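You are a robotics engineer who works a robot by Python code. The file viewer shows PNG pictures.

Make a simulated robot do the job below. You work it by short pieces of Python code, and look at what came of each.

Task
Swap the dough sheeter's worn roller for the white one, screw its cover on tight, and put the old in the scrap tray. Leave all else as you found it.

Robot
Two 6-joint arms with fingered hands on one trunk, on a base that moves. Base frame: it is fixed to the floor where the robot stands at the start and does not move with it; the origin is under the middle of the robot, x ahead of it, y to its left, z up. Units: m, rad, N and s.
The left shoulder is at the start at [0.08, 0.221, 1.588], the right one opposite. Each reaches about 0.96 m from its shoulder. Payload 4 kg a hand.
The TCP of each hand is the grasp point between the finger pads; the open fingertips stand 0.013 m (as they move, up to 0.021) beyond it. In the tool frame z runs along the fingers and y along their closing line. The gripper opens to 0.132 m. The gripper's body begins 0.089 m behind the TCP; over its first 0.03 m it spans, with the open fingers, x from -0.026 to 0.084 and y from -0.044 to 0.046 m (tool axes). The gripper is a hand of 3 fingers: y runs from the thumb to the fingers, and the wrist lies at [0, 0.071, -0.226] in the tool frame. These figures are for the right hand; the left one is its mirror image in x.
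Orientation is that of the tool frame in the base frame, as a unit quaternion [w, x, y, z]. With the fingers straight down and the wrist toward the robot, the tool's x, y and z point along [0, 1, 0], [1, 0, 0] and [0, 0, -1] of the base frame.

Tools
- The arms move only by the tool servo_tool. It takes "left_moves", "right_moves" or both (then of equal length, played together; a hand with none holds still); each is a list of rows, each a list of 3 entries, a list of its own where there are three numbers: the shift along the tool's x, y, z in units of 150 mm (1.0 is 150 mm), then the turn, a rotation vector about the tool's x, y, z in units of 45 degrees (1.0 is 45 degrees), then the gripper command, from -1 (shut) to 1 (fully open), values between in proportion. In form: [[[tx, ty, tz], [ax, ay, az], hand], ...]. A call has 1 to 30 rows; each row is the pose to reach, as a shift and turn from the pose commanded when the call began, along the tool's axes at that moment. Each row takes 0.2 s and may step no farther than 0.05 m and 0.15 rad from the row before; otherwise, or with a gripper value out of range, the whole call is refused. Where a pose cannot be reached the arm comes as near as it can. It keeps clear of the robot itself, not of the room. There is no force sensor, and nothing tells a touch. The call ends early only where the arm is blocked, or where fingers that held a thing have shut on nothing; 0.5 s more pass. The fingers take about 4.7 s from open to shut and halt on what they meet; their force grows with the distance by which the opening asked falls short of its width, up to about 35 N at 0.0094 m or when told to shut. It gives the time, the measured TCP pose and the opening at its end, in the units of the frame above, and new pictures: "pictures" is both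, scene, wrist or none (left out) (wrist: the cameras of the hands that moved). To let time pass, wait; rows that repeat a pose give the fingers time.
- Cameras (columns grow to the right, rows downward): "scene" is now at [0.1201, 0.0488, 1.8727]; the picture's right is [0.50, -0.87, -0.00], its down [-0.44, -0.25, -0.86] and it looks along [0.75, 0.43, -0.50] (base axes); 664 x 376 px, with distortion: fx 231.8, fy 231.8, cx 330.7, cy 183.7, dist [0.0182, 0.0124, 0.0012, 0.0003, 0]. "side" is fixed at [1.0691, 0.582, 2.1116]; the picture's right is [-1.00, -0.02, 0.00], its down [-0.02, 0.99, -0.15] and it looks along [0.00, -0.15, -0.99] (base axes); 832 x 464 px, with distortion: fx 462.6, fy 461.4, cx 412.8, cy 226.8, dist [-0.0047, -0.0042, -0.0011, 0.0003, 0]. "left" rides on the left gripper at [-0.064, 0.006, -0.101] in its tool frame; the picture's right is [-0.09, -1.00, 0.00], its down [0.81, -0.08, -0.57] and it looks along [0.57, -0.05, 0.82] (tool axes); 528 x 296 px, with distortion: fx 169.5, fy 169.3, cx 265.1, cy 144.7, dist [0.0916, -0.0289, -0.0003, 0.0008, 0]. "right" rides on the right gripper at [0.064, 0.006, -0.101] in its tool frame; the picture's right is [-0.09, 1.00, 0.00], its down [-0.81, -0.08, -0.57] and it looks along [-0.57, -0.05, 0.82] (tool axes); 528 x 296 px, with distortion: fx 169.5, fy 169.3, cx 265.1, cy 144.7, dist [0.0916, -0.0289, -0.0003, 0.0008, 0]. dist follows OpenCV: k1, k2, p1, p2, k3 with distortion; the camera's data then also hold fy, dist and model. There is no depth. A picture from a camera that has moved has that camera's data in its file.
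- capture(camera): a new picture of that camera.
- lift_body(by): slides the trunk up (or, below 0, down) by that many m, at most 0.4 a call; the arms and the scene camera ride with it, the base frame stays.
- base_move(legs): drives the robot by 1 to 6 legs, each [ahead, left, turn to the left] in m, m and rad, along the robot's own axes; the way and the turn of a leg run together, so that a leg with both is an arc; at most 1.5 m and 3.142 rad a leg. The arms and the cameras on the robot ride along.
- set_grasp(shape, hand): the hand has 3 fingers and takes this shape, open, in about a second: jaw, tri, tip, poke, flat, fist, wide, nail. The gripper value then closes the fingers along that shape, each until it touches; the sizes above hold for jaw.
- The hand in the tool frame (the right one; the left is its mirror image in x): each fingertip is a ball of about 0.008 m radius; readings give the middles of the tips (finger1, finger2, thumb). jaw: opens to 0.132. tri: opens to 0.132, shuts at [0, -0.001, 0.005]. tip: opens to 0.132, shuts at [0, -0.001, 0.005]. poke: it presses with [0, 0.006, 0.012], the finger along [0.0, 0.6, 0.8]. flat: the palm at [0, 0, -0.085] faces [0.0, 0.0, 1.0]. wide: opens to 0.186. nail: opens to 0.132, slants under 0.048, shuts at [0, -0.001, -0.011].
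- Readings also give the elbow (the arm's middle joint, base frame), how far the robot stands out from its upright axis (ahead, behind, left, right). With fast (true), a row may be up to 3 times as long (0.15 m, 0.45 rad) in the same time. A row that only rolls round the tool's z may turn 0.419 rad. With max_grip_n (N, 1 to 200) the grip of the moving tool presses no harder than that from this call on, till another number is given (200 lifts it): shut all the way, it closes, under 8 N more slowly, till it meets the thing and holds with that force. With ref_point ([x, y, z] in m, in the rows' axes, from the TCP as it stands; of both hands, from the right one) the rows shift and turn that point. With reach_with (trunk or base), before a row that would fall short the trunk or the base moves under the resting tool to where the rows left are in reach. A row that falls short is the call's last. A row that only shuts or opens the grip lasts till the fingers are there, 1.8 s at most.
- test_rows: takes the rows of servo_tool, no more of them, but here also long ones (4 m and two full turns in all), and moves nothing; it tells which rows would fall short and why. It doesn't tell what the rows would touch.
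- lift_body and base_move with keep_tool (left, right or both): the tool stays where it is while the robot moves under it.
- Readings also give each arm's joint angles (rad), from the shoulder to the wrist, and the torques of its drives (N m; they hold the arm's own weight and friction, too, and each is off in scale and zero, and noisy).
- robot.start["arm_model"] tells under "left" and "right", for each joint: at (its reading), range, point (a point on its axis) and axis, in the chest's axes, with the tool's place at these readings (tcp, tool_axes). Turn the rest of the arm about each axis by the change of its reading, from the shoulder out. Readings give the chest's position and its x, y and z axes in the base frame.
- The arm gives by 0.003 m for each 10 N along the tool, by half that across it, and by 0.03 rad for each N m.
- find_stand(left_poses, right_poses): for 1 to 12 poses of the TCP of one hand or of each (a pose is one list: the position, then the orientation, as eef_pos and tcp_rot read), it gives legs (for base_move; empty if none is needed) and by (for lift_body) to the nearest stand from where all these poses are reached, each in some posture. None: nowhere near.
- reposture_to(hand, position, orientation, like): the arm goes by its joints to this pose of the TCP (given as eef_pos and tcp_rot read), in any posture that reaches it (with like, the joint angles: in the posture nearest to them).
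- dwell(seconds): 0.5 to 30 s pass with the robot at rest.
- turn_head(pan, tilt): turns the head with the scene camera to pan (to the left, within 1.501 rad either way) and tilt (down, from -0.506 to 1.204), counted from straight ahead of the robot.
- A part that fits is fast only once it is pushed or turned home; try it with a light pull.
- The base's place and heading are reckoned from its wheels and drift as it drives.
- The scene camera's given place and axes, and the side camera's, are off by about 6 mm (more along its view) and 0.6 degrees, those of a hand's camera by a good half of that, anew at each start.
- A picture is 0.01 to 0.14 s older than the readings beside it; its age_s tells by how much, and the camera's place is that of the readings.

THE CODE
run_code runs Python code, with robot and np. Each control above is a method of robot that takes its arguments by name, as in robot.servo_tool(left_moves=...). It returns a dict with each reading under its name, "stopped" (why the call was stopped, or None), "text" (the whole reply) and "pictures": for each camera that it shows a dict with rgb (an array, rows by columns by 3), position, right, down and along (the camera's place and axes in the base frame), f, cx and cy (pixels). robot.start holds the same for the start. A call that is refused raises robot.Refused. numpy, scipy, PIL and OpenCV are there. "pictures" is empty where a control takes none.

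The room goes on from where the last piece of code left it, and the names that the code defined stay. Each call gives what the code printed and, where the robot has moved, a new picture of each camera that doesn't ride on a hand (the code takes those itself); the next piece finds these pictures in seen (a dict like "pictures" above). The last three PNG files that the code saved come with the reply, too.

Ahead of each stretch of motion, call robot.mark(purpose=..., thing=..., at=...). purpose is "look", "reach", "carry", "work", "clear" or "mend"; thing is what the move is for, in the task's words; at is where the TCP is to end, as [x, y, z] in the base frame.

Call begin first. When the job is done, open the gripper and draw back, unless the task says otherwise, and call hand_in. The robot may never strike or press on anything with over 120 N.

Request:
begin()

```text
The code runs in /workdir/runs/start0.
clock: 0.0
left_eef_pos: [0.729, 0.2222, 1.1216]
left_tcp_rot: [0.175, 0.685, 0.685, 0.175]
left_grip_width: 0.1318
left_shape: jaw
left_fingertips: [[-0.0117, 0.0735, 0.0053], [0.0123, 0.0737, 0.0054], [-0.0009, -0.074, 0.0039]]
left_joint angles: [0.0, 0.646, 0.0, 1.168, 0.0, -2.009, 0.0]
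left_joint torques: [-0.71, 20.68, 0.02, 6.55, -0.11, -0.12, 0.0]
left_elbow: [0.3359, 0.2219, 1.3103]
right_eef_pos: [0.6593, -0.0074, 1.1199]
right_tcp_rot: [-0.001, 0.707, 0.708, -0.001]
right_grip_width: 0.1321
right_shape: jaw
right_fingertips: [[0.0121, 0.0747, 0.0048], [-0.0119, 0.0737, 0.0053], [0.0001, -0.0746, 0.0034]]
right_joint angles: [-0.318, 1.127, 0.0, 0.22, 0.223, -2.009, 0.344]
right_joint torques: [-0.07, 25.14, -0.92, 4.99, 0.23, -0.23, -0.04]
right_elbow: [0.4159, -0.1108, 1.4625]
trunk travel left (down, up): [-0.84, 0.0]
robot x, y, heading: [-0.0, -0.0025, 0.003]
stands out: [0.807, 0.29, 0.294, 0.31]
chest position: [0.0055, 0.0017, 1.5868]
chest axes: [[1.0, 0.0, -0.0039], [0.0, 1.0, -0.0007], [0.0039, 0.0007, 1.0]]
head pan, tilt: [0.522, 0.525]
at 0 s; pictures: scene, side
```

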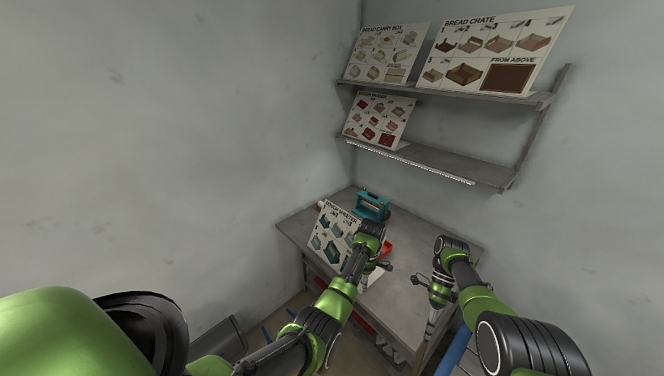

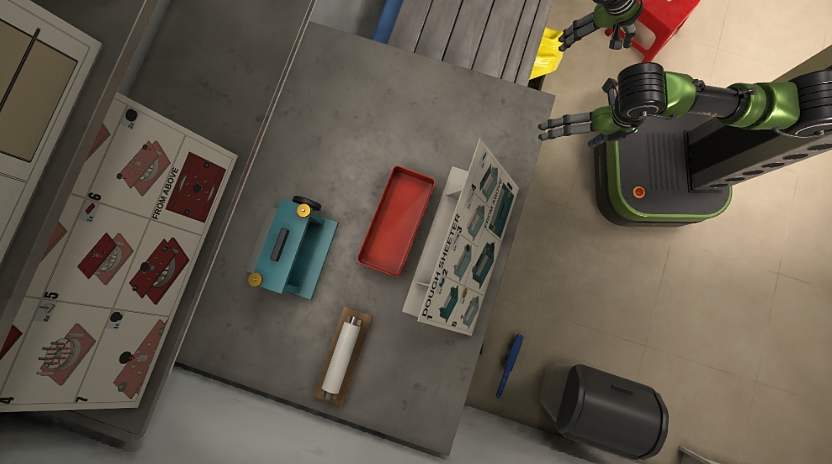

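```python
import cv2, json
from PIL import Image
s=robot.start
print(s.keys())
print(s['arm_model'])
for k,v in s['pictures'].items():
    print(k,{a:b for a,b in v.items() if a!='rgb'})
def crop(p,x0,y0,x1,y1,z,name):
    im=p['rgb'] if isinstance(p,dict) else p
    c=im[y0:y1,x0:x1]
    c=cv2.resize(c,None,fx=z,fy=z,interpolation=cv2.INTER_CUBIC)
    Image.fromarray(c).save(name)
crop(s['pictures']['side'],230,170,390,420,5,'a.png')
crop(s['pictures']['side'],390,125,540,345,5,'b.png')
crop(s['pictures']['scene'],280,170,440,300,7,'c.png')
```

```text
dict_keys(['stopped', 'text', 'clock', 'left_eef_pos', 'left_tcp_rot', 'left_grip_width', 'left_shape', 'left_fingertips', 'left_joint angles', 'left_joint torques', 'left_elbow', 'right_eef_pos', 'right_tcp_rot', 'right_grip_width', 'right_shape', 'right_fingertips', 'right_joint angles', 'right_joint torques', 'right_elbow', 'trunk travel left (down, up)', 'robot x, y, heading', 'stands out', 'chest position', 'chest axes', 'head pan, tilt', 'pictures', 'arm_model'])
{'left': {'at': [0.0, 0.64664, 0.0, 1.1671, 0.00017, -2.00887, 0.00052], 'range': [[-1.8675, 1.8675], [-1.15192, 2.16421], [0.0, 0.0], [0.03491, 2.56563], [-2.86234, 2.86234], [-2.00713, 2.00713], [-3.00197, 3.00197]], 'point': [[0.0734, 0.2197, 0.1042], [0.0738, 0.2198, 0.0006], [0.1419, 0.2198, -0.0889], [0.331, 0.22, -0.2749], [0.4464, 0.22, -0.2849], [0.672, 0.2199, -0.2281], [0.6586, 0.22, -0.2968]], 'axis': [[-0.0039, -0.0007, 1.0], [0.0, -1.0, -0.0007], [0.0, 0.0, 0.0], [0.0, -1.0, -0.0007], [-0.9697, 0.0002, -0.2442], [0.0, -1.0, -0.0005], [0.1903, -0.0005, 0.9817]], 'slides': [False, False, False, False, False, False, False], 'tcp': [0.7196, 0.2201, -0.4597], 'tool_axes': [[-0.0004, 1.0, 0.0006], [0.8743, 0.0001, 0.4853], [0.4853, 0.0007, -0.8743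]]}, 'right': {'at': [-0.31835, 1.12783, 0.0, 0.21939, 0.22323, -2.00957, 0.34383], 'range': [[-1.8675, 1.8675], [-1.15192, 2.16421], [0.0, 0.0], [0.03491, 2.56563], [-2.86234, 2.86234], [-2.00713, 2.00713], [-3.00197, 3.00197]], 'point': [[0.0734, -0.2219, 0.1039], [0.0738, -0.2219, 0.0003], [0.1705, -0.19, -0.0475], [0.4115, -0.1107, -0.1247], [0.5051, -0.0798, -0.1856], [0.7207, -0.0088, -0.2362], [0.676, -0.0088, -0.2901]], 'axis': [[0.0039, 0.0007, -1.0], [0.313, -0.9498, 0.0006], [0.0, 0.0, 0.0], [0.313, -0.9498, 0.0006], [0.927, 0.3054, -0.2178], [0.2595, -0.9414, -0.2154], [-0.639, -0.0001, -0.7692]], 'slides': [False, False, False, False, False, False, False], 'tcp': [0.6511, -0.0088, -0.4622], 'tool_axes': [[-0.0002, 1.0, 0.0], [1.0, 0.0002, 0.005], [0.005, 0.0, -1.0]]}}
scene {'position': array([0.1201, 0.0488, 1.8727]), 'right': array([ 0.4988, -0.8667, -0.0014]), 'down': array([-0.4378, -0.2506, -0.8635]), 'along': array([ 0.748 ,  0.4313, -0.5044]), 'f': 231.8, 'cx': 330.7, 'cy': 183.7, 'fy': 231.8, 'dist': array([0.0182, 0.0124, 0.0012, 0.0003, 0.    ]), 'model': 'radial', 'age_s': 0.026}
right {'position': array([0.6658, 0.0577, 1.2208]), 'right': array([ 0.9959, -0.0905, -0.0018]), 'down': array([-0.0728, -0.8134,  0.5771]), 'along': array([-0.0537, -0.5746, -0.8167]), 'f': 169.5, 'cx': 265.1, 'cy': 144.7, 'fy': 169.3, 'dist': array([ 0.0916, -0.0289, -0.0003,  0.0008,  0.    ]), 'model': 'radial', 'age_s': 0.043}
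left {'position': array([0.6856, 0.1574, 1.2129]), 'right': array([-0.875 , -0.0933, -0.4751]), 'down': array([-0.3412,  0.8151,  0.4682]), 'along': array([ 0.3435,  0.5718, -0.7451]), 'f': 169.5, 'cx': 265.1, 'cy': 144.7, 'fy': 169.3, 'dist': array([ 0.0916, -0.0289, -0.0003,  0.0008,  0.    ]), 'model': 'radial', 'age_s': 0.042}
side {'position': array([1.0691, 0.582 , 2.1116]), 'right': array([-0.9999, -0.0162,  0.    ]), 'down': array([-0.016 ,  0.9879, -0.1543]), 'along': array([ 0.0025, -0.1543, -0.988 ]), 'f': 462.6, 'cx': 412.8, 'cy': 226.8, 'fy': 461.4, 'dist': array([-0.0047, -0.0042, -0.0011,  0.0003,  0.    ]), 'model': 'radial', 'age_s': 0.038}
at 0 s; pictures: a.png, b.png, c.png
```

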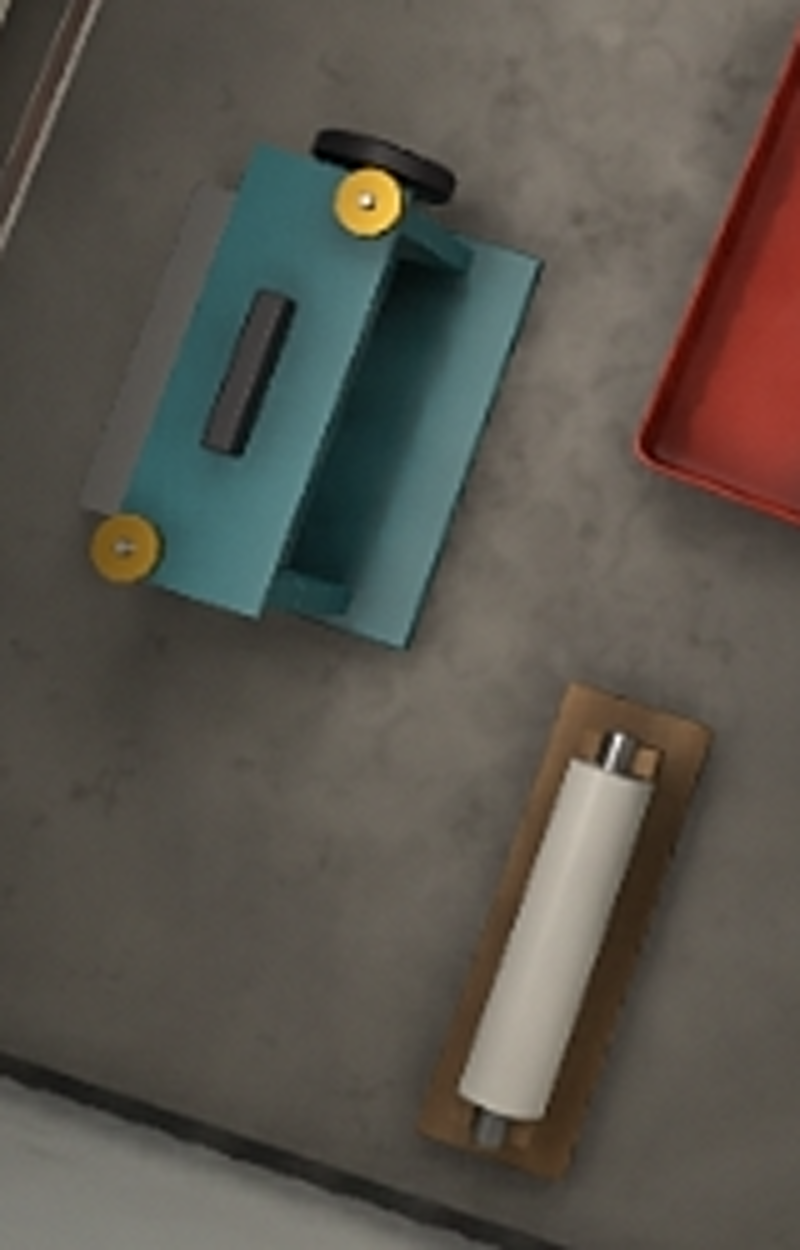

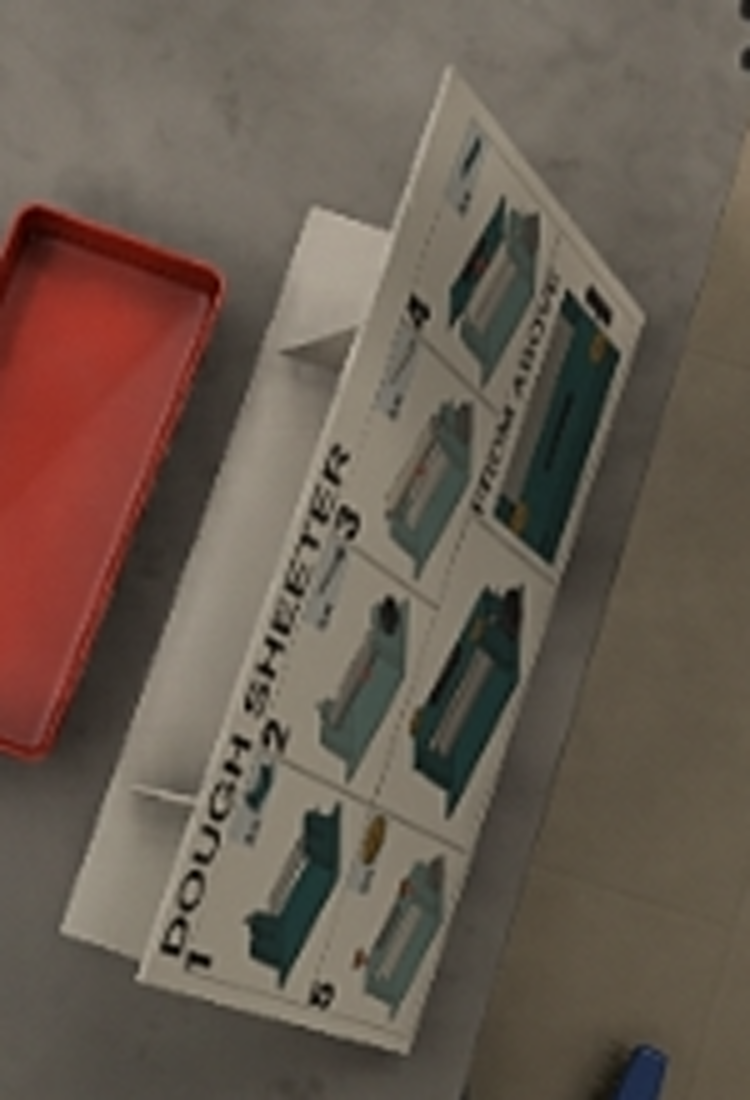

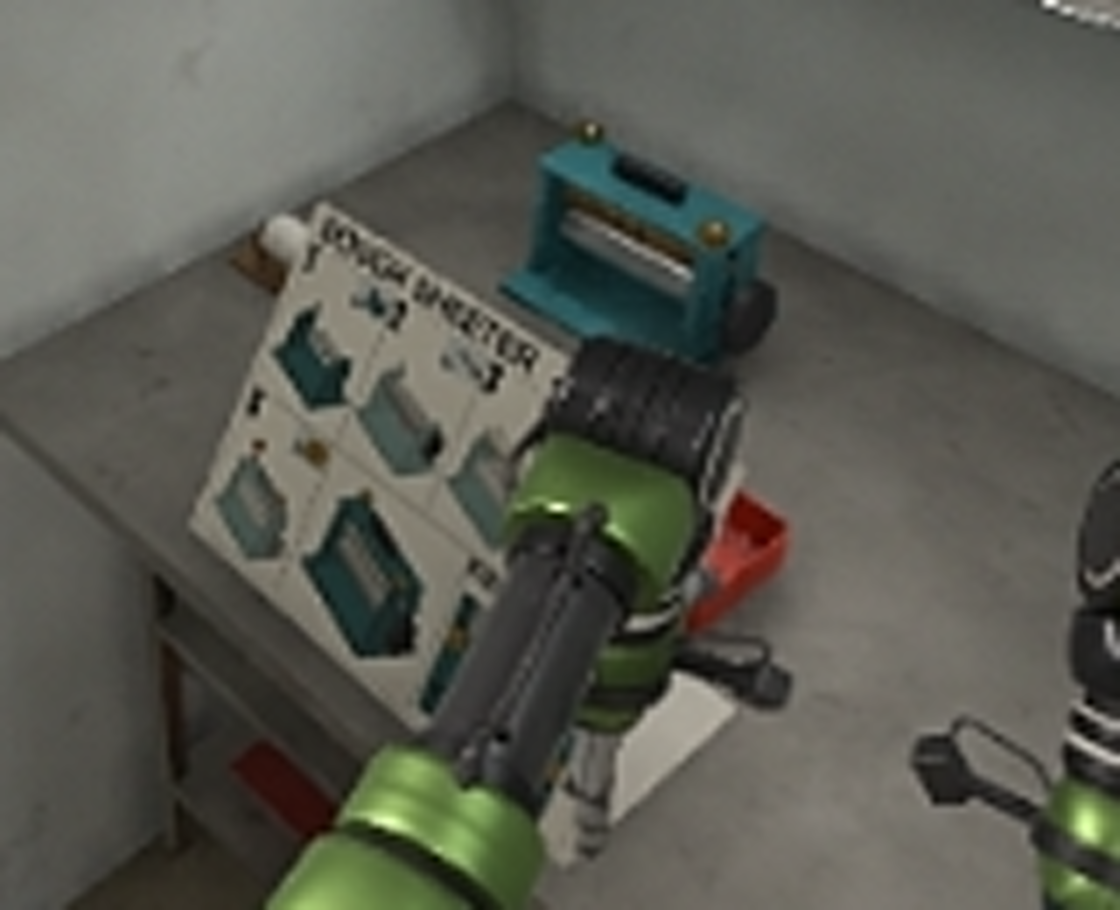

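```python
def cap(cam,n=1):
    ps=[robot.capture(camera=cam) for i in range(n)]
    ps=[p['pictures'][cam] if 'pictures' in p else p for p in ps]
    p=dict(ps[-1]); p['rgb']=np.mean([q['rgb'].astype(float) for q in ps],0).round().astype(np.uint8)
    return p
r=robot.capture(camera='left'); print(r.keys())
L=cap('left',4); R=cap('right',4); S0=cap('side',8); C0=cap('scene',8)
crop(L,0,0,528,296,3,'a.png'); crop(R,0,0,528,296,2,'b.png')
src=np.float32([[418,321],[480,138],[519,188],[471.5,335.5]])
dst=np.float32([[0,0],[1400,0],[1400,900],[0,900]])
H=cv2.getPerspectiveTransform(src,dst)
Image.fromarray(cv2.warpPerspective(S0['rgb'],H,(1400,900),flags=cv2.INTER_LANCZOS4)).save('c.png')
```

```text
dict_keys(['stopped', 'text', 'taken', 'pictures'])
at 0 s; pictures: a.png, b.png, c.png
```

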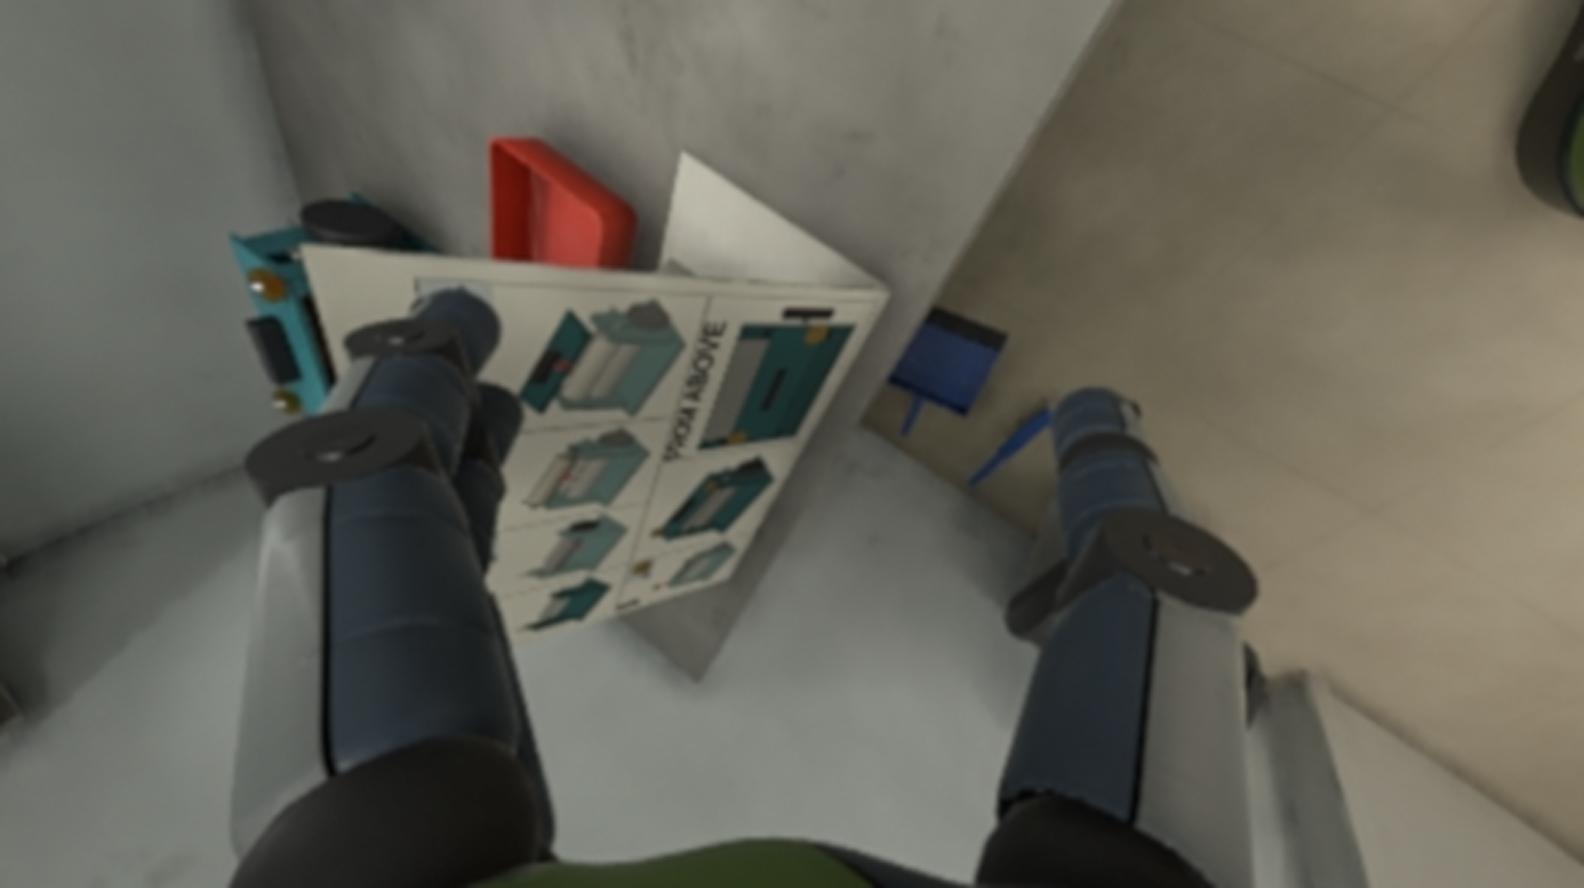

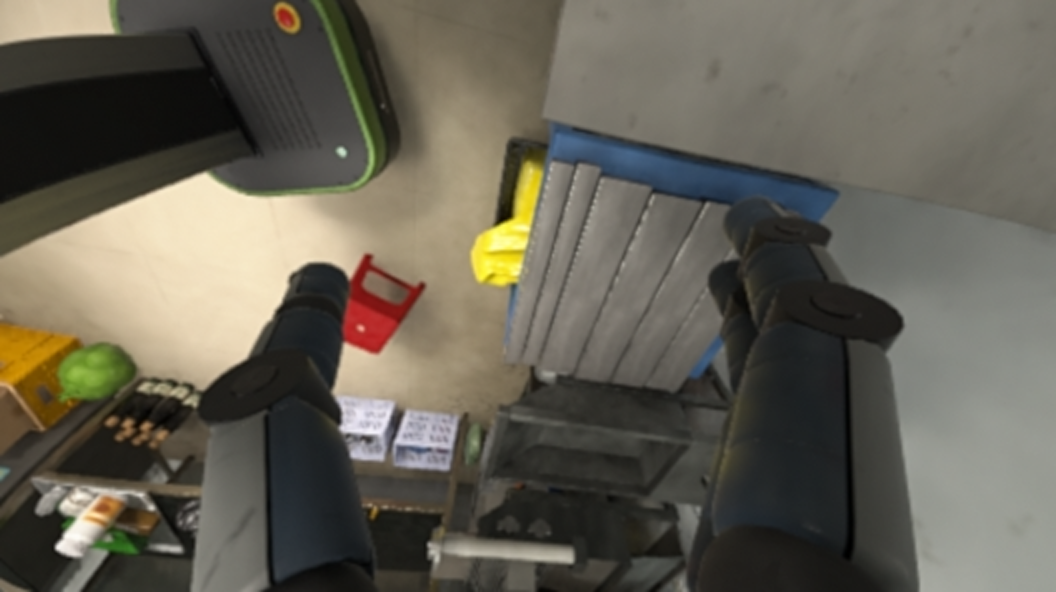

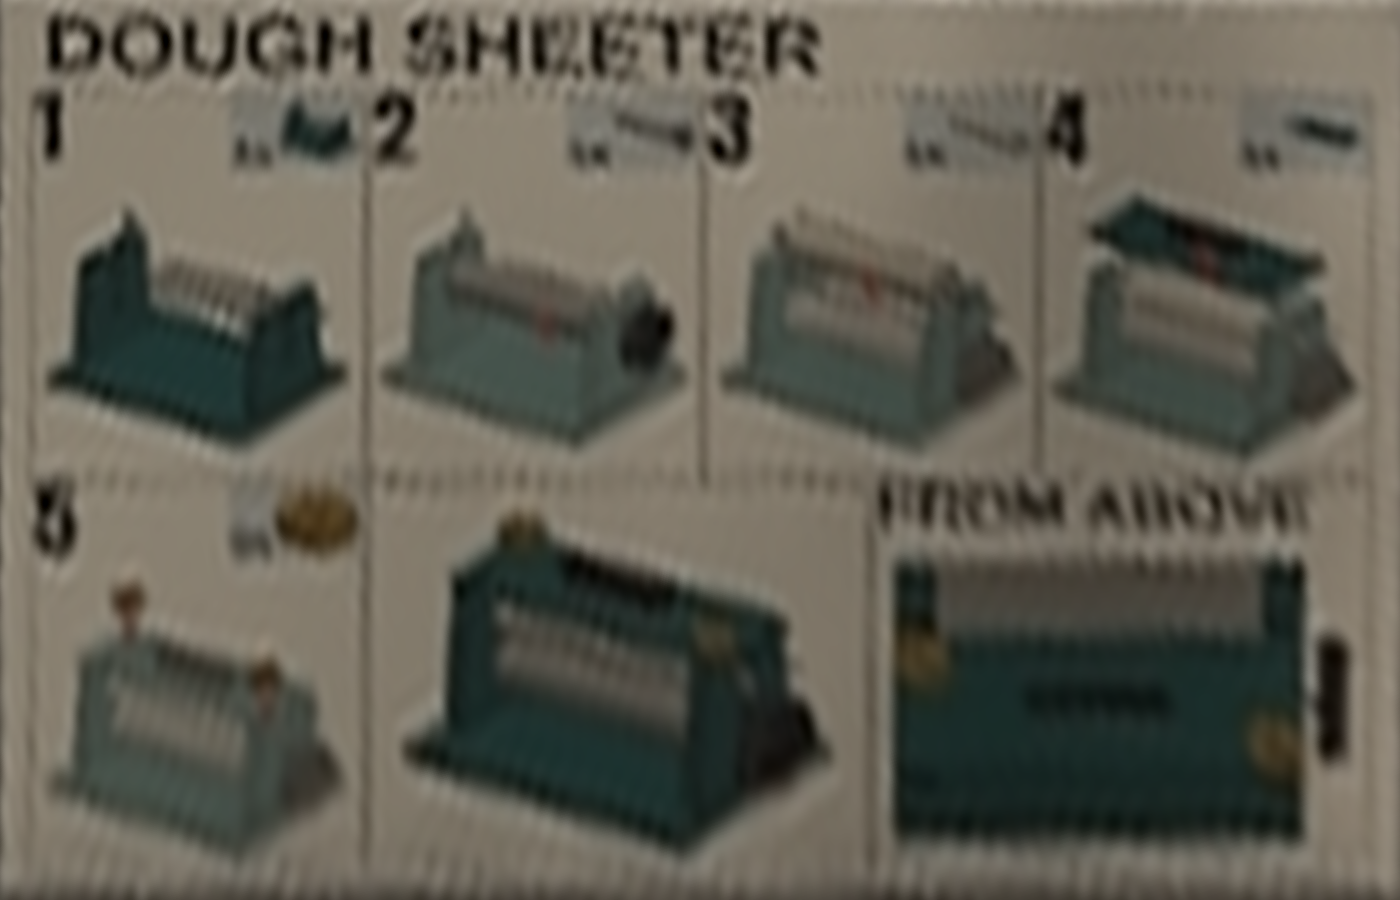

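```python
from scipy.spatial.transform import Rotation as Rot
from scipy.optimize import least_squares
np.set_printoptions(precision=4,suppress=True,linewidth=150)
def Kof(p): return np.array([[p['f'],0,p['cx']],[0,p.get('fy',p['f']),p['cy']],[0,0,1.]])
def Rof(p):
    M=np.array([p['right'],p['down'],p['along']]).T
    u,_,vt=np.linalg.svd(M); return u@vt
def ray(p,u,v):
    n=cv2.undistortPointsIter(np.array([[[u,v]]],float),Kof(p),np.array(p['dist']),None,None,(3,100,1e-9))[0,0] if hasattr(cv2,'undistortPointsIter') else None
    if n is None:
        k=p['dist']; xd=(u-p['cx'])/p['f']; yd=(v-p['cy'])/p['fy']; x,y=xd,yd
        for i in range(100):
            r2=x*x+y*y; rad=1+k[0]*r2+k[1]*r2*r2
            x,y=(xd-2*k[2]*x*y-k[3]*(r2+2*x*x))/rad,(yd-k[2]*(r2+2*y*y)-2*k[3]*x*y)/rad
        n=[x,y]
    d=Rof(p)@np.array([n[0],n[1],1]); return np.array(p['position'],float),d/np.linalg.norm(d)
def proj(p,X):
    X=np.atleast_2d(np.array(X,float)); c=(X-p['position'])@Rof(p)
    x=c[:,0]/c[:,2]; y=c[:,1]/c[:,2]; k=p['dist']; r2=x*x+y*y; rad=1+k[0]*r2+k[1]*r2*r2
    return np.c_[p['f']*(x*rad+2*k[2]*x*y+k[3]*(r2+2*x*x))+p['cx'], p['fy']*(y*rad+k[2]*(r2+2*y*y)+2*k[3]*x*y)+p['cy']]
def atz(p,u,v,z):
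    o,d=ray(p,u,v); return o+d*(z-o[2])/d[2]
def tri(*obs):
    A=np.zeros((3,3)); b=np.zeros(3); rs=[ray(*o) for o in obs]
    for o,d in rs:
        M=np.eye(3)-np.outer(d,d); A+=M; b+=M@o
    X=np.linalg.solve(A,b)
    return X,[round(float(np.linalg.norm(np.cross(X-o,d))),4) for o,d in rs]
def uc(x0,y0,z,u,v): return (x0+(u+.5)/z-.5,y0+(v+.5)/z-.5)
sa=lambda u,v:(S0,*uc(230,170,5,u,v)); sb=lambda u,v:(S0,*uc(390,125,5,u,v)); sc=lambda u,v:(C0,*uc(280,170,7,u,v)); sl=lambda u,v:(L,*uc(0,0,3,u,v))
print('nutR',tri(sa(368,202),sc(714,230),sl(262,286)))
print('nutL',tri(sa(125,548),sc(591,129),sl(283,402)))
print('cover FL',tri(sa(260,615),sc(539,160)))
print('cover BR',tri(sa(256,144),sc(767,220),sl(231,235)))
print('base FL',tri(sa(408,648),sc(499,284)))
print('card TL',tri(sb(140,978),sc(322,203)))
print('card TR',tri(sb(451,66),sl(303,246)))
print('card BL',tri(sb(408,1052),sc(190,525),sl(730,578)))
print('card BR',tri(sb(645,318),sl(888,293)))
print('card foot',tri(sb(315,207),sl(683,152),sc(738,708)))
print('tray BR',tri(sb(28,205),sl(492,141),sc(741,492)))
print('table FL',tri((S0,448,457),(C0,275,224),sl(700,682)))
print('table FR',tri((S0,555,95),(R,272,58)))
```

```text
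nutR (array([1.338 , 0.376 , 1.0155]), [0.0022, 0.0053, 0.0048])
nutL (array([1.4452, 0.5431, 1.0153]), [0.0021, 0.0062, 0.0049])
cover FL (array([1.3791, 0.571 , 1.0129]), [0.0019, 0.0019])
cover BR (array([1.3985, 0.3451, 1.0005]), [0.0024, 0.006, 0.0057])
base FL (array([1.3362, 0.5867, 0.8834]), [0.0008, 0.0008])
card TL (array([1.0589, 0.6252, 1.1311]), [0.0009, 0.0009])
card TR (array([0.9251, 0.2259, 1.1238]), [0.0017, 0.0017])
card BL (array([0.9159, 0.6731, 0.8662]), [0.0021, 0.0047, 0.0041])
card BR (array([0.7845, 0.2753, 0.8724]), [0.0015, 0.0015])
card foot (array([0.9649, 0.2145, 0.8701]), [0.0008, 0.0035, 0.004])
tray BR (array([1.1182, 0.2437, 0.9234]), [0.0113, 0.0202, 0.0268])
table FL (array([0.9759, 0.9792, 0.8518]), [0.0048, 0.0059, 0.004])
table FR (array([0.6737, 0.0029, 0.8708]), [0.0012, 0.0012])
at 0 s; pictures: none, as the robot has not moved
```

```python
ZT=0.868
a=atz(S0,555,95,ZT); b=atz(S0,448,457,ZT); print(a,b,np.degrees(np.arctan2(*(b-a)[:2])))
O=a.copy(); O[2]=0
ev=(b-a)/np.linalg.norm(b-a); eu=np.array([ev[1],-ev[0],0]); ez=np.array([0,0,1.])
RT=np.array([eu,ev,ez]).T
toT=lambda X:(np.array(X)-O)@RT
frT=lambda X:O+np.array(X)@RT.T
for n,X in dict(nutR=[1.338,.376,1.0155],nutL=[1.4452,.5431,1.0153],cardTL=[1.0589,.6252,1.131],cardTR=[.9251,.2259,1.124],cardBL=[.9159,.6731,.866],cardBR=[.7845,.2753,.872],robot=[0,0,0]).items(): print(n,toT(X))
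print('roller',toT(atz(*sa(620,737),.91)),toT(atz(*sa(487,1145),.91)))
print('tray',[toT(atz(S0,u,v,.9)) for u,v in [(395,165),(436,179),(400,277),(357,262)]])
print('table back right',toT(atz(S0,310,22,ZT)))
crop(C0,320,0,600,220,5,'a.png'); crop(C0,220,200,500,376,5,'b.png'); crop(S0,440,0,832,464,3,'c.png')
```

```text
[0.6735 0.0006 0.868 ] [0.9737 0.9776 0.868 ] 17.080358158965527
nutR [0.5249 0.554  1.0155]
nutL [0.5783 0.7452 1.0153]
cardTL [0.1849 0.7102 1.131 ]
cardTR [0.1743 0.2893 1.124 ]
cardBL [0.0342 0.714  0.866 ]
cardBR [0.0254 0.2952 0.872 ]
robot [-0.6436 -0.1984  0.    ]
roller [0.3369 0.7625 0.91  ] [0.3343 0.9724 0.91  ]
tray [array([0.3642, 0.3455, 0.9   ]), array([0.2468, 0.3484, 0.9   ]), array([0.2566, 0.6286, 0.9   ]), array([0.376 , 0.6262, 0.9   ])]
table back right [0.7413 0.0024 0.868 ]
at 0 s; pictures: a.png, b.png, c.png
```

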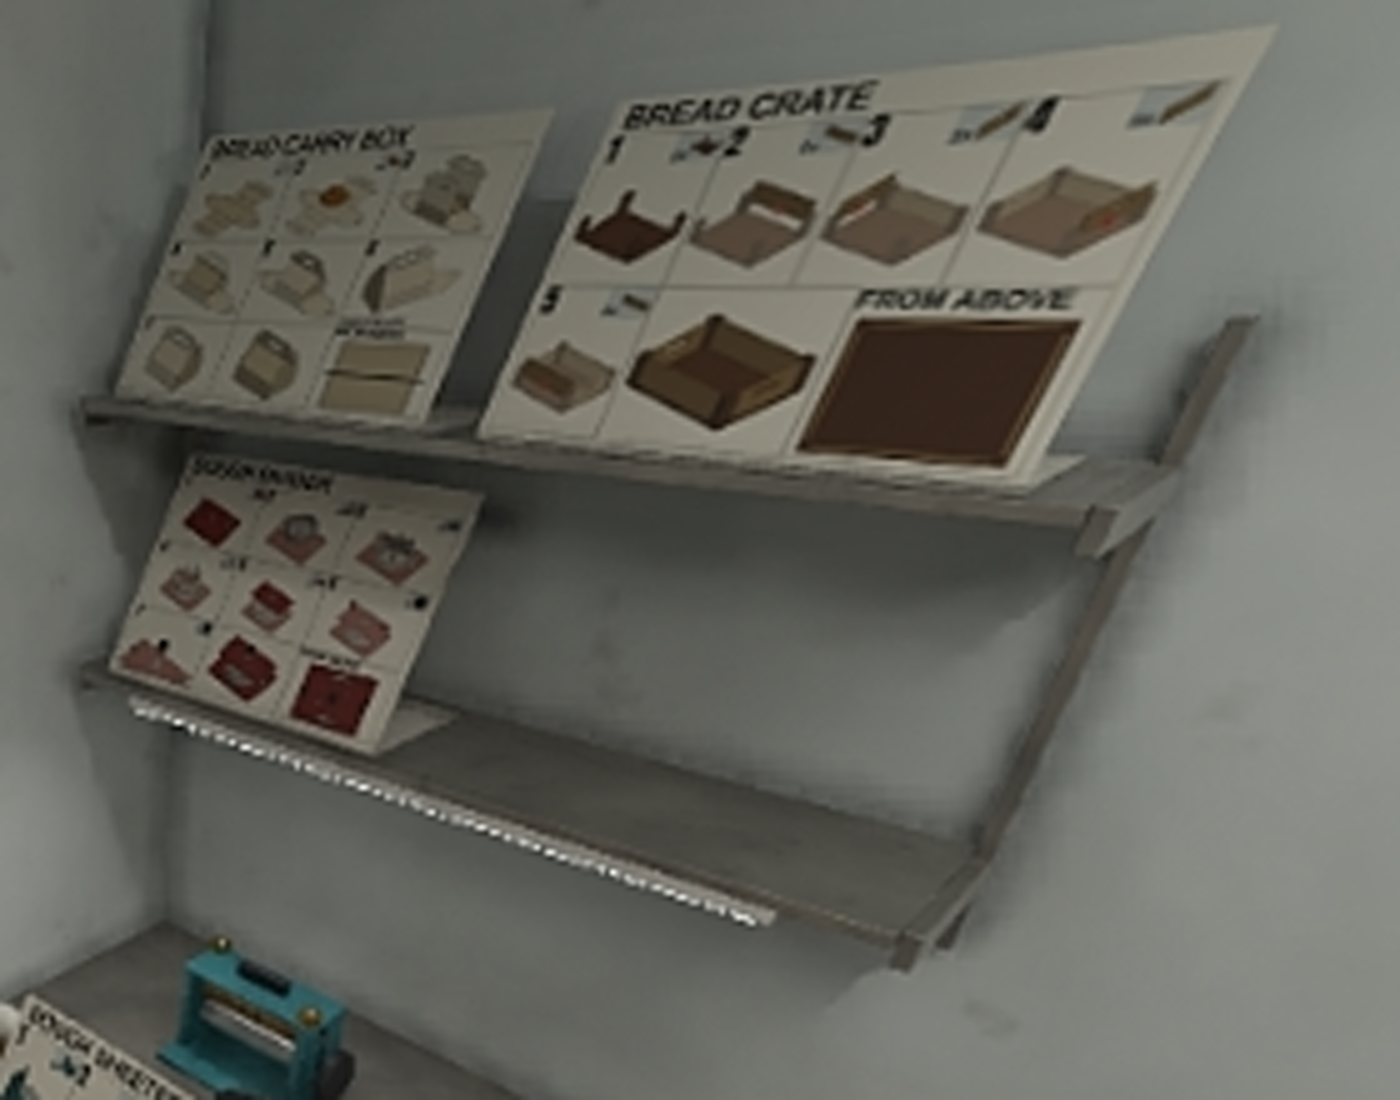

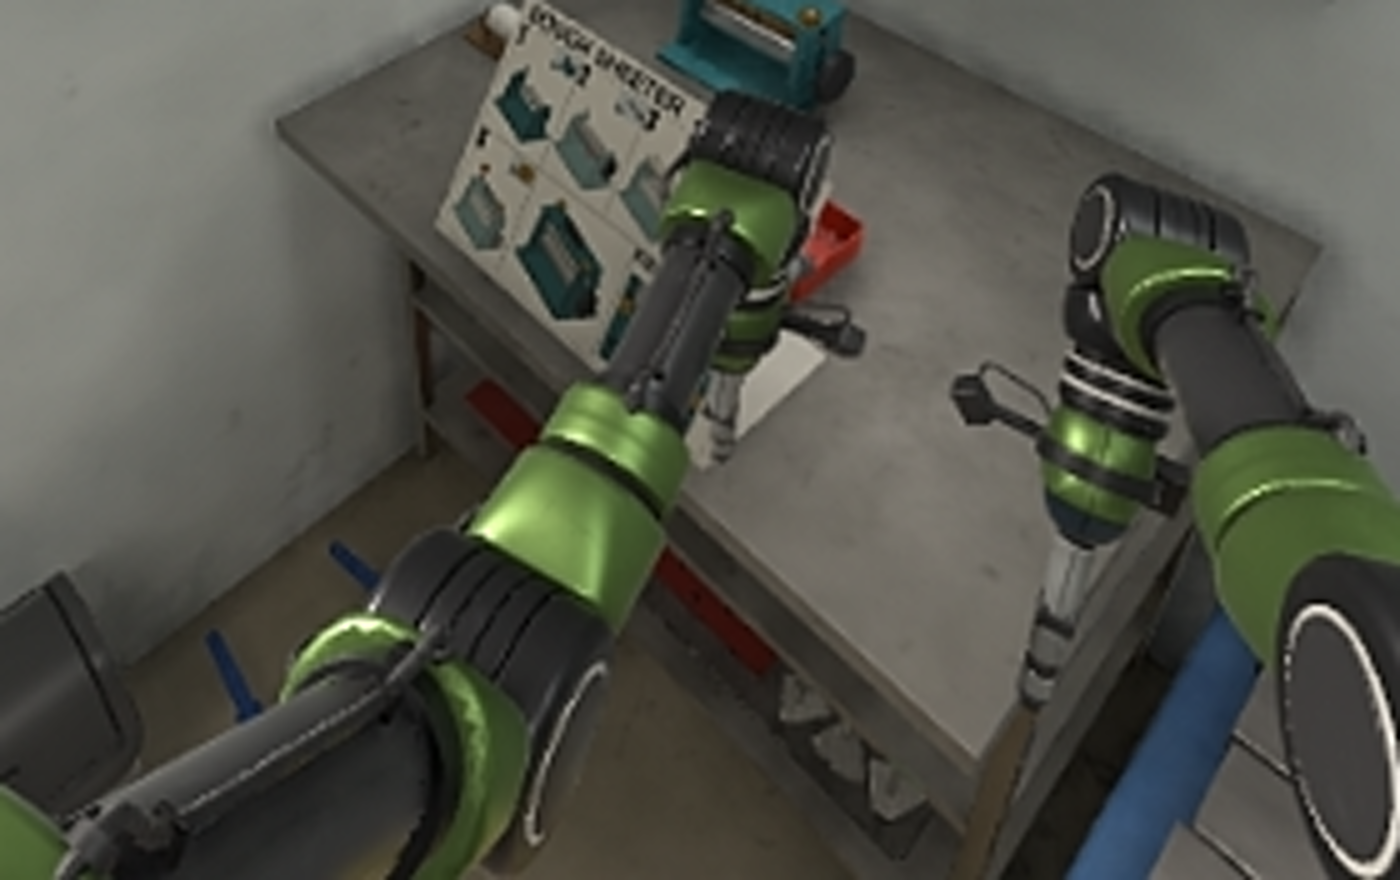

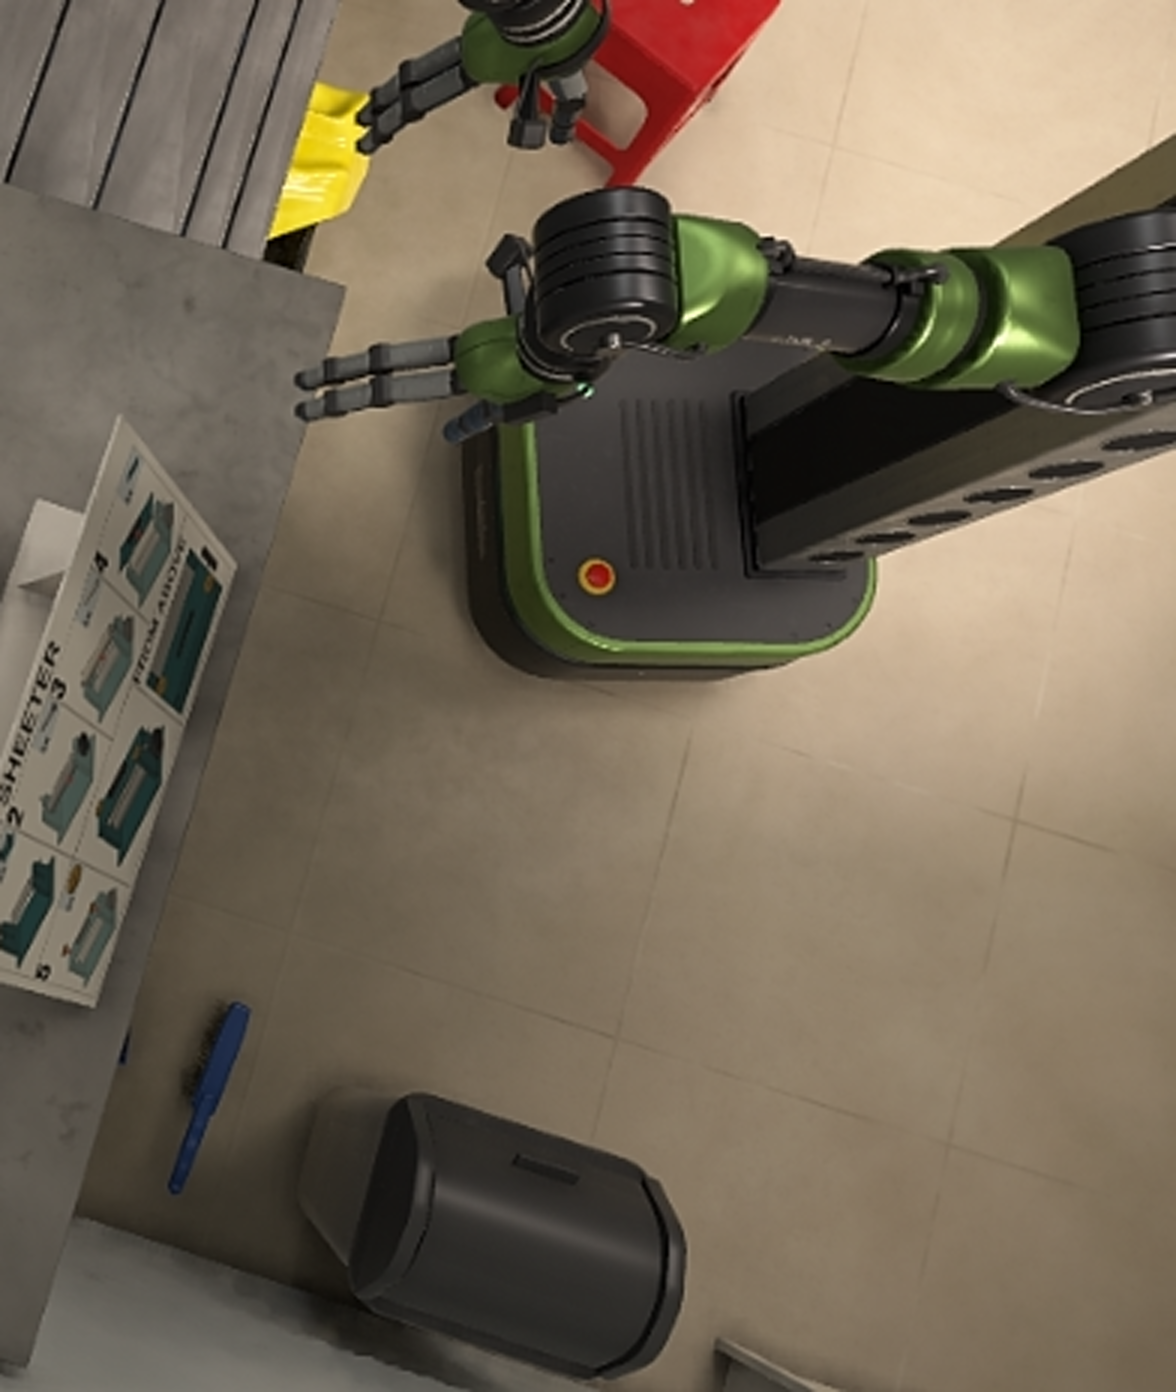

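```python
A=lambda u,v:(C0,*uc(320,0,5,u,v)); B=lambda u,v:(C0,*uc(220,200,5,u,v)); Cc=lambda u,v:(S0,*uc(440,0,3,u,v))
print('leg FL floor',toT(atz(*B(424,457),0)))
for z in (0,.2,.4,.6,.8): print('leg FR',z,toT(atz(*B(970,870),z)),toT(atz(*B(1010,760),z)), 'shelf corner',toT(atz(*B(900,858),z)))
print('brush',toT(atz(*Cc(240,1005),0.02)),toT(atz(*Cc(175,1192),0.02)), toT(atz(*B(212,635),.02)))
print('dustpan',[toT(atz(*sl(u,v),0.01)) for u,v in [(935,308),(1007,333),(968,413),(890,382),(906,436)]])
print('brush L',[toT(atz(*sl(u,v),0.02)) for u,v in [(1050,410),(970,484)]])
print('bin floor',[toT(atz(*Cc(u,v),0)) for u,v in [(325,1095),(300,1180)]])
for z in (.3,.45,.6): print('bin top',[toT(atz(*Cc(u,v),z)) for u,v in [(410,1095),(650,1170),(350,1295),(600,1378)]])
print('wall floor',toT(atz(*Cc(85,1218),0)),toT(atz(*Cc(350,1302),0)))
print('base',[atz(*Cc(u,v),z) for u,v,z in [(465,520,.05),(497,520,.25),(497,520,.3),(876,570,.3),(700,655,.3)]])
X,e=tri((S0,237,154),A(374,753)); print('shelf card BR',toT(X),e)
X,e=tri((S0,137,410),A(108,672)); print('shelf card BL',toT(X),e)
for z in (1.3,1.33,1.36,1.39): print(z,'lamp',toT(atz(*A(765,925),z)),toT(atz(*A(133,712),z)),'edge',toT(atz(S0,313,0,z)),toT(atz(S0,180,352,z)))
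Rr=lambda u,v:(R,*uc(0,0,2,u,v))
for z in (0,.2,.4): print('right things',[toT(atz(*Rr(u,v),z)) for u,v in [(510,140),(475,240),(553,125)]])
print(tri(Rr(553,162),Cc(268,225)))
```

```text
leg FL floor [0.178  1.0046 0.    ]
leg FR 0 [0.3466 0.0392 0.    ] [0.5034 0.065  0.    ] shelf corner [0.2895 0.108  0.    ]
leg FR 0.2 [0.2516 0.0226 0.2   ] [0.3916 0.0456 0.2   ] shelf corner [0.2005 0.084  0.2   ]
leg FR 0.4 [0.1565 0.0059 0.4   ] [0.2798 0.0262 0.4   ] shelf corner [0.1116 0.0601 0.4   ]
leg FR 0.6 [ 0.0615 -0.0107  0.6   ] [0.1681 0.0069 0.6   ] shelf corner [0.0227 0.0361 0.6   ]
leg FR 0.8 [-0.0335 -0.0273  0.8   ] [ 0.0563 -0.0125  0.8   ] shelf corner [-0.0662  0.0121  0.8   ]
brush [-0.2903  0.6755  0.02  ] [-0.2742  0.9593  0.02  ] [-0.2476  0.9773  0.02  ]
dustpan [array([0.0657, 0.6235, 0.01  ]), array([-0.101 ,  0.5883,  0.01  ]), array([-0.1458,  0.8078,  0.01  ]), array([0.0623, 0.8543, 0.01  ]), array([-0.0548,  0.9698,  0.01  ])]
brush L [array([-0.2819,  0.6851,  0.02  ]), array([-0.2653,  0.9782,  0.02  ])]
bin floor [array([-0.4501,  0.762 ,  0.    ]), array([-0.4477,  0.8896,  0.    ])]
bin top [array([-0.4591,  0.7162,  0.3   ]), array([-0.7702,  0.7121,  0.3   ]), array([-0.4508,  0.972 ,  0.3   ]), array([-0.7698,  0.9717,  0.3   ])]
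bin top [array([-0.4039,  0.7125,  0.45  ]), array([-0.6892,  0.7088,  0.45  ]), array([-0.3963,  0.9471,  0.45  ]), array([-0.6889,  0.9469,  0.45  ])]
bin top [array([-0.3487,  0.7088,  0.6   ]), array([-0.6083,  0.7055,  0.6   ]), array([-0.3418,  0.9223,  0.6   ]), array([-0.608 ,  0.9221,  0.6   ])]
wall floor [-0.1645  1.0373  0.    ] [-0.5623  1.0309  0.    ]
base [array([ 0.2427, -0.004 ,  0.05  ]), array([0.2786, 0.0522, 0.25  ]), array([0.2998, 0.0664, 0.3   ]), array([-0.2067,  0.1277,  0.3   ]), array([0.0386, 0.2474, 0.3   ])]
shelf card BR [0.5572 0.5365 1.3743] [0.0004, 0.0004]
shelf card BL [0.5609 0.9653 1.365 ] [0.0015, 0.0015]
1.3 lamp [0.6186 0.128  1.3   ] [0.6037 0.9539 1.3   ] edge [0.5662 0.1898 1.3   ] [0.5576 0.881  1.3   ]
1.33 lamp [0.5577 0.1152 1.33  ] [0.5436 0.8978 1.33  ] edge [0.5529 0.2076 1.33  ] [0.5447 0.8733 1.33  ]
1.36 lamp [0.4969 0.1024 1.36  ] [0.4836 0.8418 1.36  ] edge [0.5397 0.2254 1.36  ] [0.5317 0.8656 1.36  ]
1.39 lamp [0.436  0.0896 1.39  ] [0.4235 0.7857 1.39  ] edge [0.5264 0.2433 1.39  ] [0.5188 0.8578 1.39  ]
right things [array([-0.0415, -0.2102,  0.    ]), array([-0.1157, -0.6001,  0.    ]), array([ 0.0871, -0.1381,  0.    ])]
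right things [array([-0.0386, -0.1672,  0.2   ]), array([-0.1007, -0.4932,  0.2   ]), array([ 0.0689, -0.1069,  0.2   ])]
right things [array([-0.0358, -0.1242,  0.4   ]), array([-0.0857, -0.3863,  0.4   ]), array([ 0.0507, -0.0757,  0.4   ])]
(array([ 0.7016, -0.0898,  0.7609]), [0.0297, 0.0297])
at 0 s; pictures: none, as the robot has not moved
```

```python
AM=robot.start['arm_model']
def rod(a,t):
    K=np.array([[0,-a[2],a[1]],[a[2],0,-a[0]],[-a[1],a[0],0]]); return np.eye(3)+np.sin(t)*K+(1-np.cos(t))*K@K
def orth(M):
    u,_,vt=np.linalg.svd(M); return u@vt
MD={h:dict(at=np.array(m['at']),P=np.array(m['point']),A=np.array([np.array(a)/(np.linalg.norm(a) or 1) for a in m['axis']]),tcp=np.array(m['tcp']),R=orth(np.array(m['tool_axes']).T),rng=np.array(m['range'])) for h,m in AM.items()}
def fk(h,q,cp,cR):
    m=MD[h]; Rm=cR.copy(); t=np.array(cp,float); pts=[]; axs=[]
    for i in range(7):
        pts.append(Rm@m['P'][i]+t); axs.append(Rm@m['A'][i])
        if i==2: continue
        Ri=rod(m['A'][i],q[i]-m['at'][i]); t=t+Rm@(m['P'][i]-Ri@m['P'][i]); Rm=Rm@Ri
    return Rm@m['tcp']+t,Rm@m['R'],np.array(pts),np.array(axs)
def ik(h,p,Rt,q0,cp,cR,it=60):
    q=np.array(q0,float); m=MD[h]
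    for k in range(it):
        x,Rx,pts,axs=fk(h,q,cp,cR)
        e=np.r_[p-x,0.3*cv2.Rodrigues(Rt@Rx.T)[0].ravel()]
        if np.linalg.norm(e)<1e-4: break
        J=np.vstack([np.cross(axs,x-pts).T,0.3*axs.T])
        dq=J.T@np.linalg.solve(J@J.T+1e-5*np.eye(6),e); dq*=min(1,0.3/np.abs(dq).max())
        q=np.clip(q+dq,m['rng'][:,0],m['rng'][:,1])
    return q,np.linalg.norm(e),pts
def Rz(a): return rod([0,0,1],a)
R0=np.array([[0,1,0],[1,0,0],[0,0,-1.]])
def Rdown(deg): return RT@Rz(np.radians(deg))@R0   # tool y at angle deg from table depth axis
def chest(u,v,hd,z): return frT([u,v,z])+RT@Rz(np.radians(hd))@np.array([0.0055,0.004,0]),RT@Rz(np.radians(hd))
seeds=[[0,1,0,.6,a,b,c] for a in (-2.3,0,2.3) for b in (-1.2,1.2) for c in (-1.8,0,1.8)]
def allik(h,p,Rt,cp,cR):
    out=[]
    for s_ in seeds:
        q,e,pts=ik(h,p,Rt,s_,cp,cR,40)
        if e<5e-4 and not any(np.abs(q-o[0]).max()<.05 for o in out): out.append((q,pts))
    return out
cp,cR=chest(-0.17,0.31,0,1.42)
for nm,P in [('L',[.578,.745,1.015]),('R',[.525,.554,1.015])]:
  for yaw in range(-180,180,30):
    print(nm,yaw,[(q.round(2).tolist(),toT(pts[3]).round(2).tolist()) for q,pts in allik('left',frT(P),Rdown(yaw),cp,cR)])
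def quat(Rm):
    q=Rot.from_matrix(Rm).as_quat(); return [float(q[3]),float(q[0]),float(q[1]),float(q[2])]
poses=[list(frT([.578,.745,1.015]))+quat(Rdown(y)) for y in (-150,-90)]+[list(frT([.335,.867,.92]))+quat(Rdown(0))]
for ps in (poses[:2],poses):
    r=robot.find_stand(left_poses=ps); print(r['text'])
```

```text
L -180 [([0.34, 0.79, 0.0, 1.05, 0.23, -1.18, 2.79], [0.19, 0.63, 1.19])]
L -150 [([0.28, 0.79, 0.0, 1.06, -0.17, -1.17, -2.89], [0.19, 0.62, 1.18])]
L -120 [([0.23, 0.86, 0.0, 0.93, -0.51, -1.3, -2.31], [0.21, 0.6, 1.2]), ([0.23, 0.85, 0.0, 0.93, 2.63, 1.3, 0.83], [0.21, 0.6, 1.2])]
L -90 [([0.21, 1.02, 0.0, 0.61, -0.68, -1.49, -1.77], [0.24, 0.6, 1.26]), ([0.21, 1.02, 0.0, 0.61, 2.46, 1.49, 1.37], [0.24, 0.6, 1.26])]
L -60 []
L -30 []
L 0 []
L 30 []
L 60 []
L 90 []
L 120 [([0.41, 1.06, 0.0, 0.52, 0.69, -1.51, 1.67], [0.23, 0.67, 1.27]), ([0.41, 1.06, 0.0, 0.52, -2.45, 1.51, -1.47], [0.23, 0.67, 1.27])]
L 150 [([0.39, 0.87, 0.0, 0.89, -2.59, 1.33, -0.92], [0.2, 0.65, 1.21]), ([0.39, 0.87, 0.0, 0.89, 0.55, -1.33, 2.22], [0.2, 0.65, 1.21])]
R -180 []
R -150 [([-0.03, 0.56, 0.0, 1.47, -0.35, -1.42, -2.65], [0.14, 0.53, 1.12]), ([-0.03, 0.56, 0.0, 1.47, 2.79, 1.42, 0.5], [0.14, 0.53, 1.12])]
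R -120 [([-0.07, 0.63, 0.0, 1.34, -0.62, -1.61, -2.17], [0.16, 0.52, 1.14]), ([-0.07, 0.63, 0.0, 1.34, 2.53, 1.61, 0.97], [0.16, 0.52, 1.14])]
R -90 [([-0.08, 0.74, 0.0, 1.15, -0.73, -1.87, -1.72], [0.19, 0.51, 1.17]), ([-0.08, 0.74, 0.0, 1.15, 2.41, 1.87, 1.42], [0.19, 0.51, 1.17])]
R -60 []
R -30 []
R 0 []
R 30 []
R 60 []
R 90 [([0.15, 0.75, 0.0, 1.12, 0.74, -1.9, 1.66], [0.19, 0.58, 1.17]), ([0.15, 0.75, 0.0, 1.12, -2.41, 1.9, -1.48], [0.19, 0.58, 1.17])]
R 120 [([0.14, 0.64, 0.0, 1.32, 0.64, -1.64, 2.11], [0.16, 0.57, 1.14]), ([0.14, 0.64, 0.0, 1.32, -2.5, 1.64, -1.03], [0.16, 0.57, 1.14])]
R 150 [([0.1, 0.56, 0.0, 1.46, -2.75, 1.44, -0.56], [0.14, 0.56, 1.12]), ([0.1, 0.56, 0.0, 1.46, 0.39, -1.44, 2.58], [0.14, 0.56, 1.12])]
legs: [[0.6, 0.375, 0.0], [0.0, 0.0, -0.524]]
by: -0.3
legs: None
by: None
at 0 s; pictures: scene, side
```

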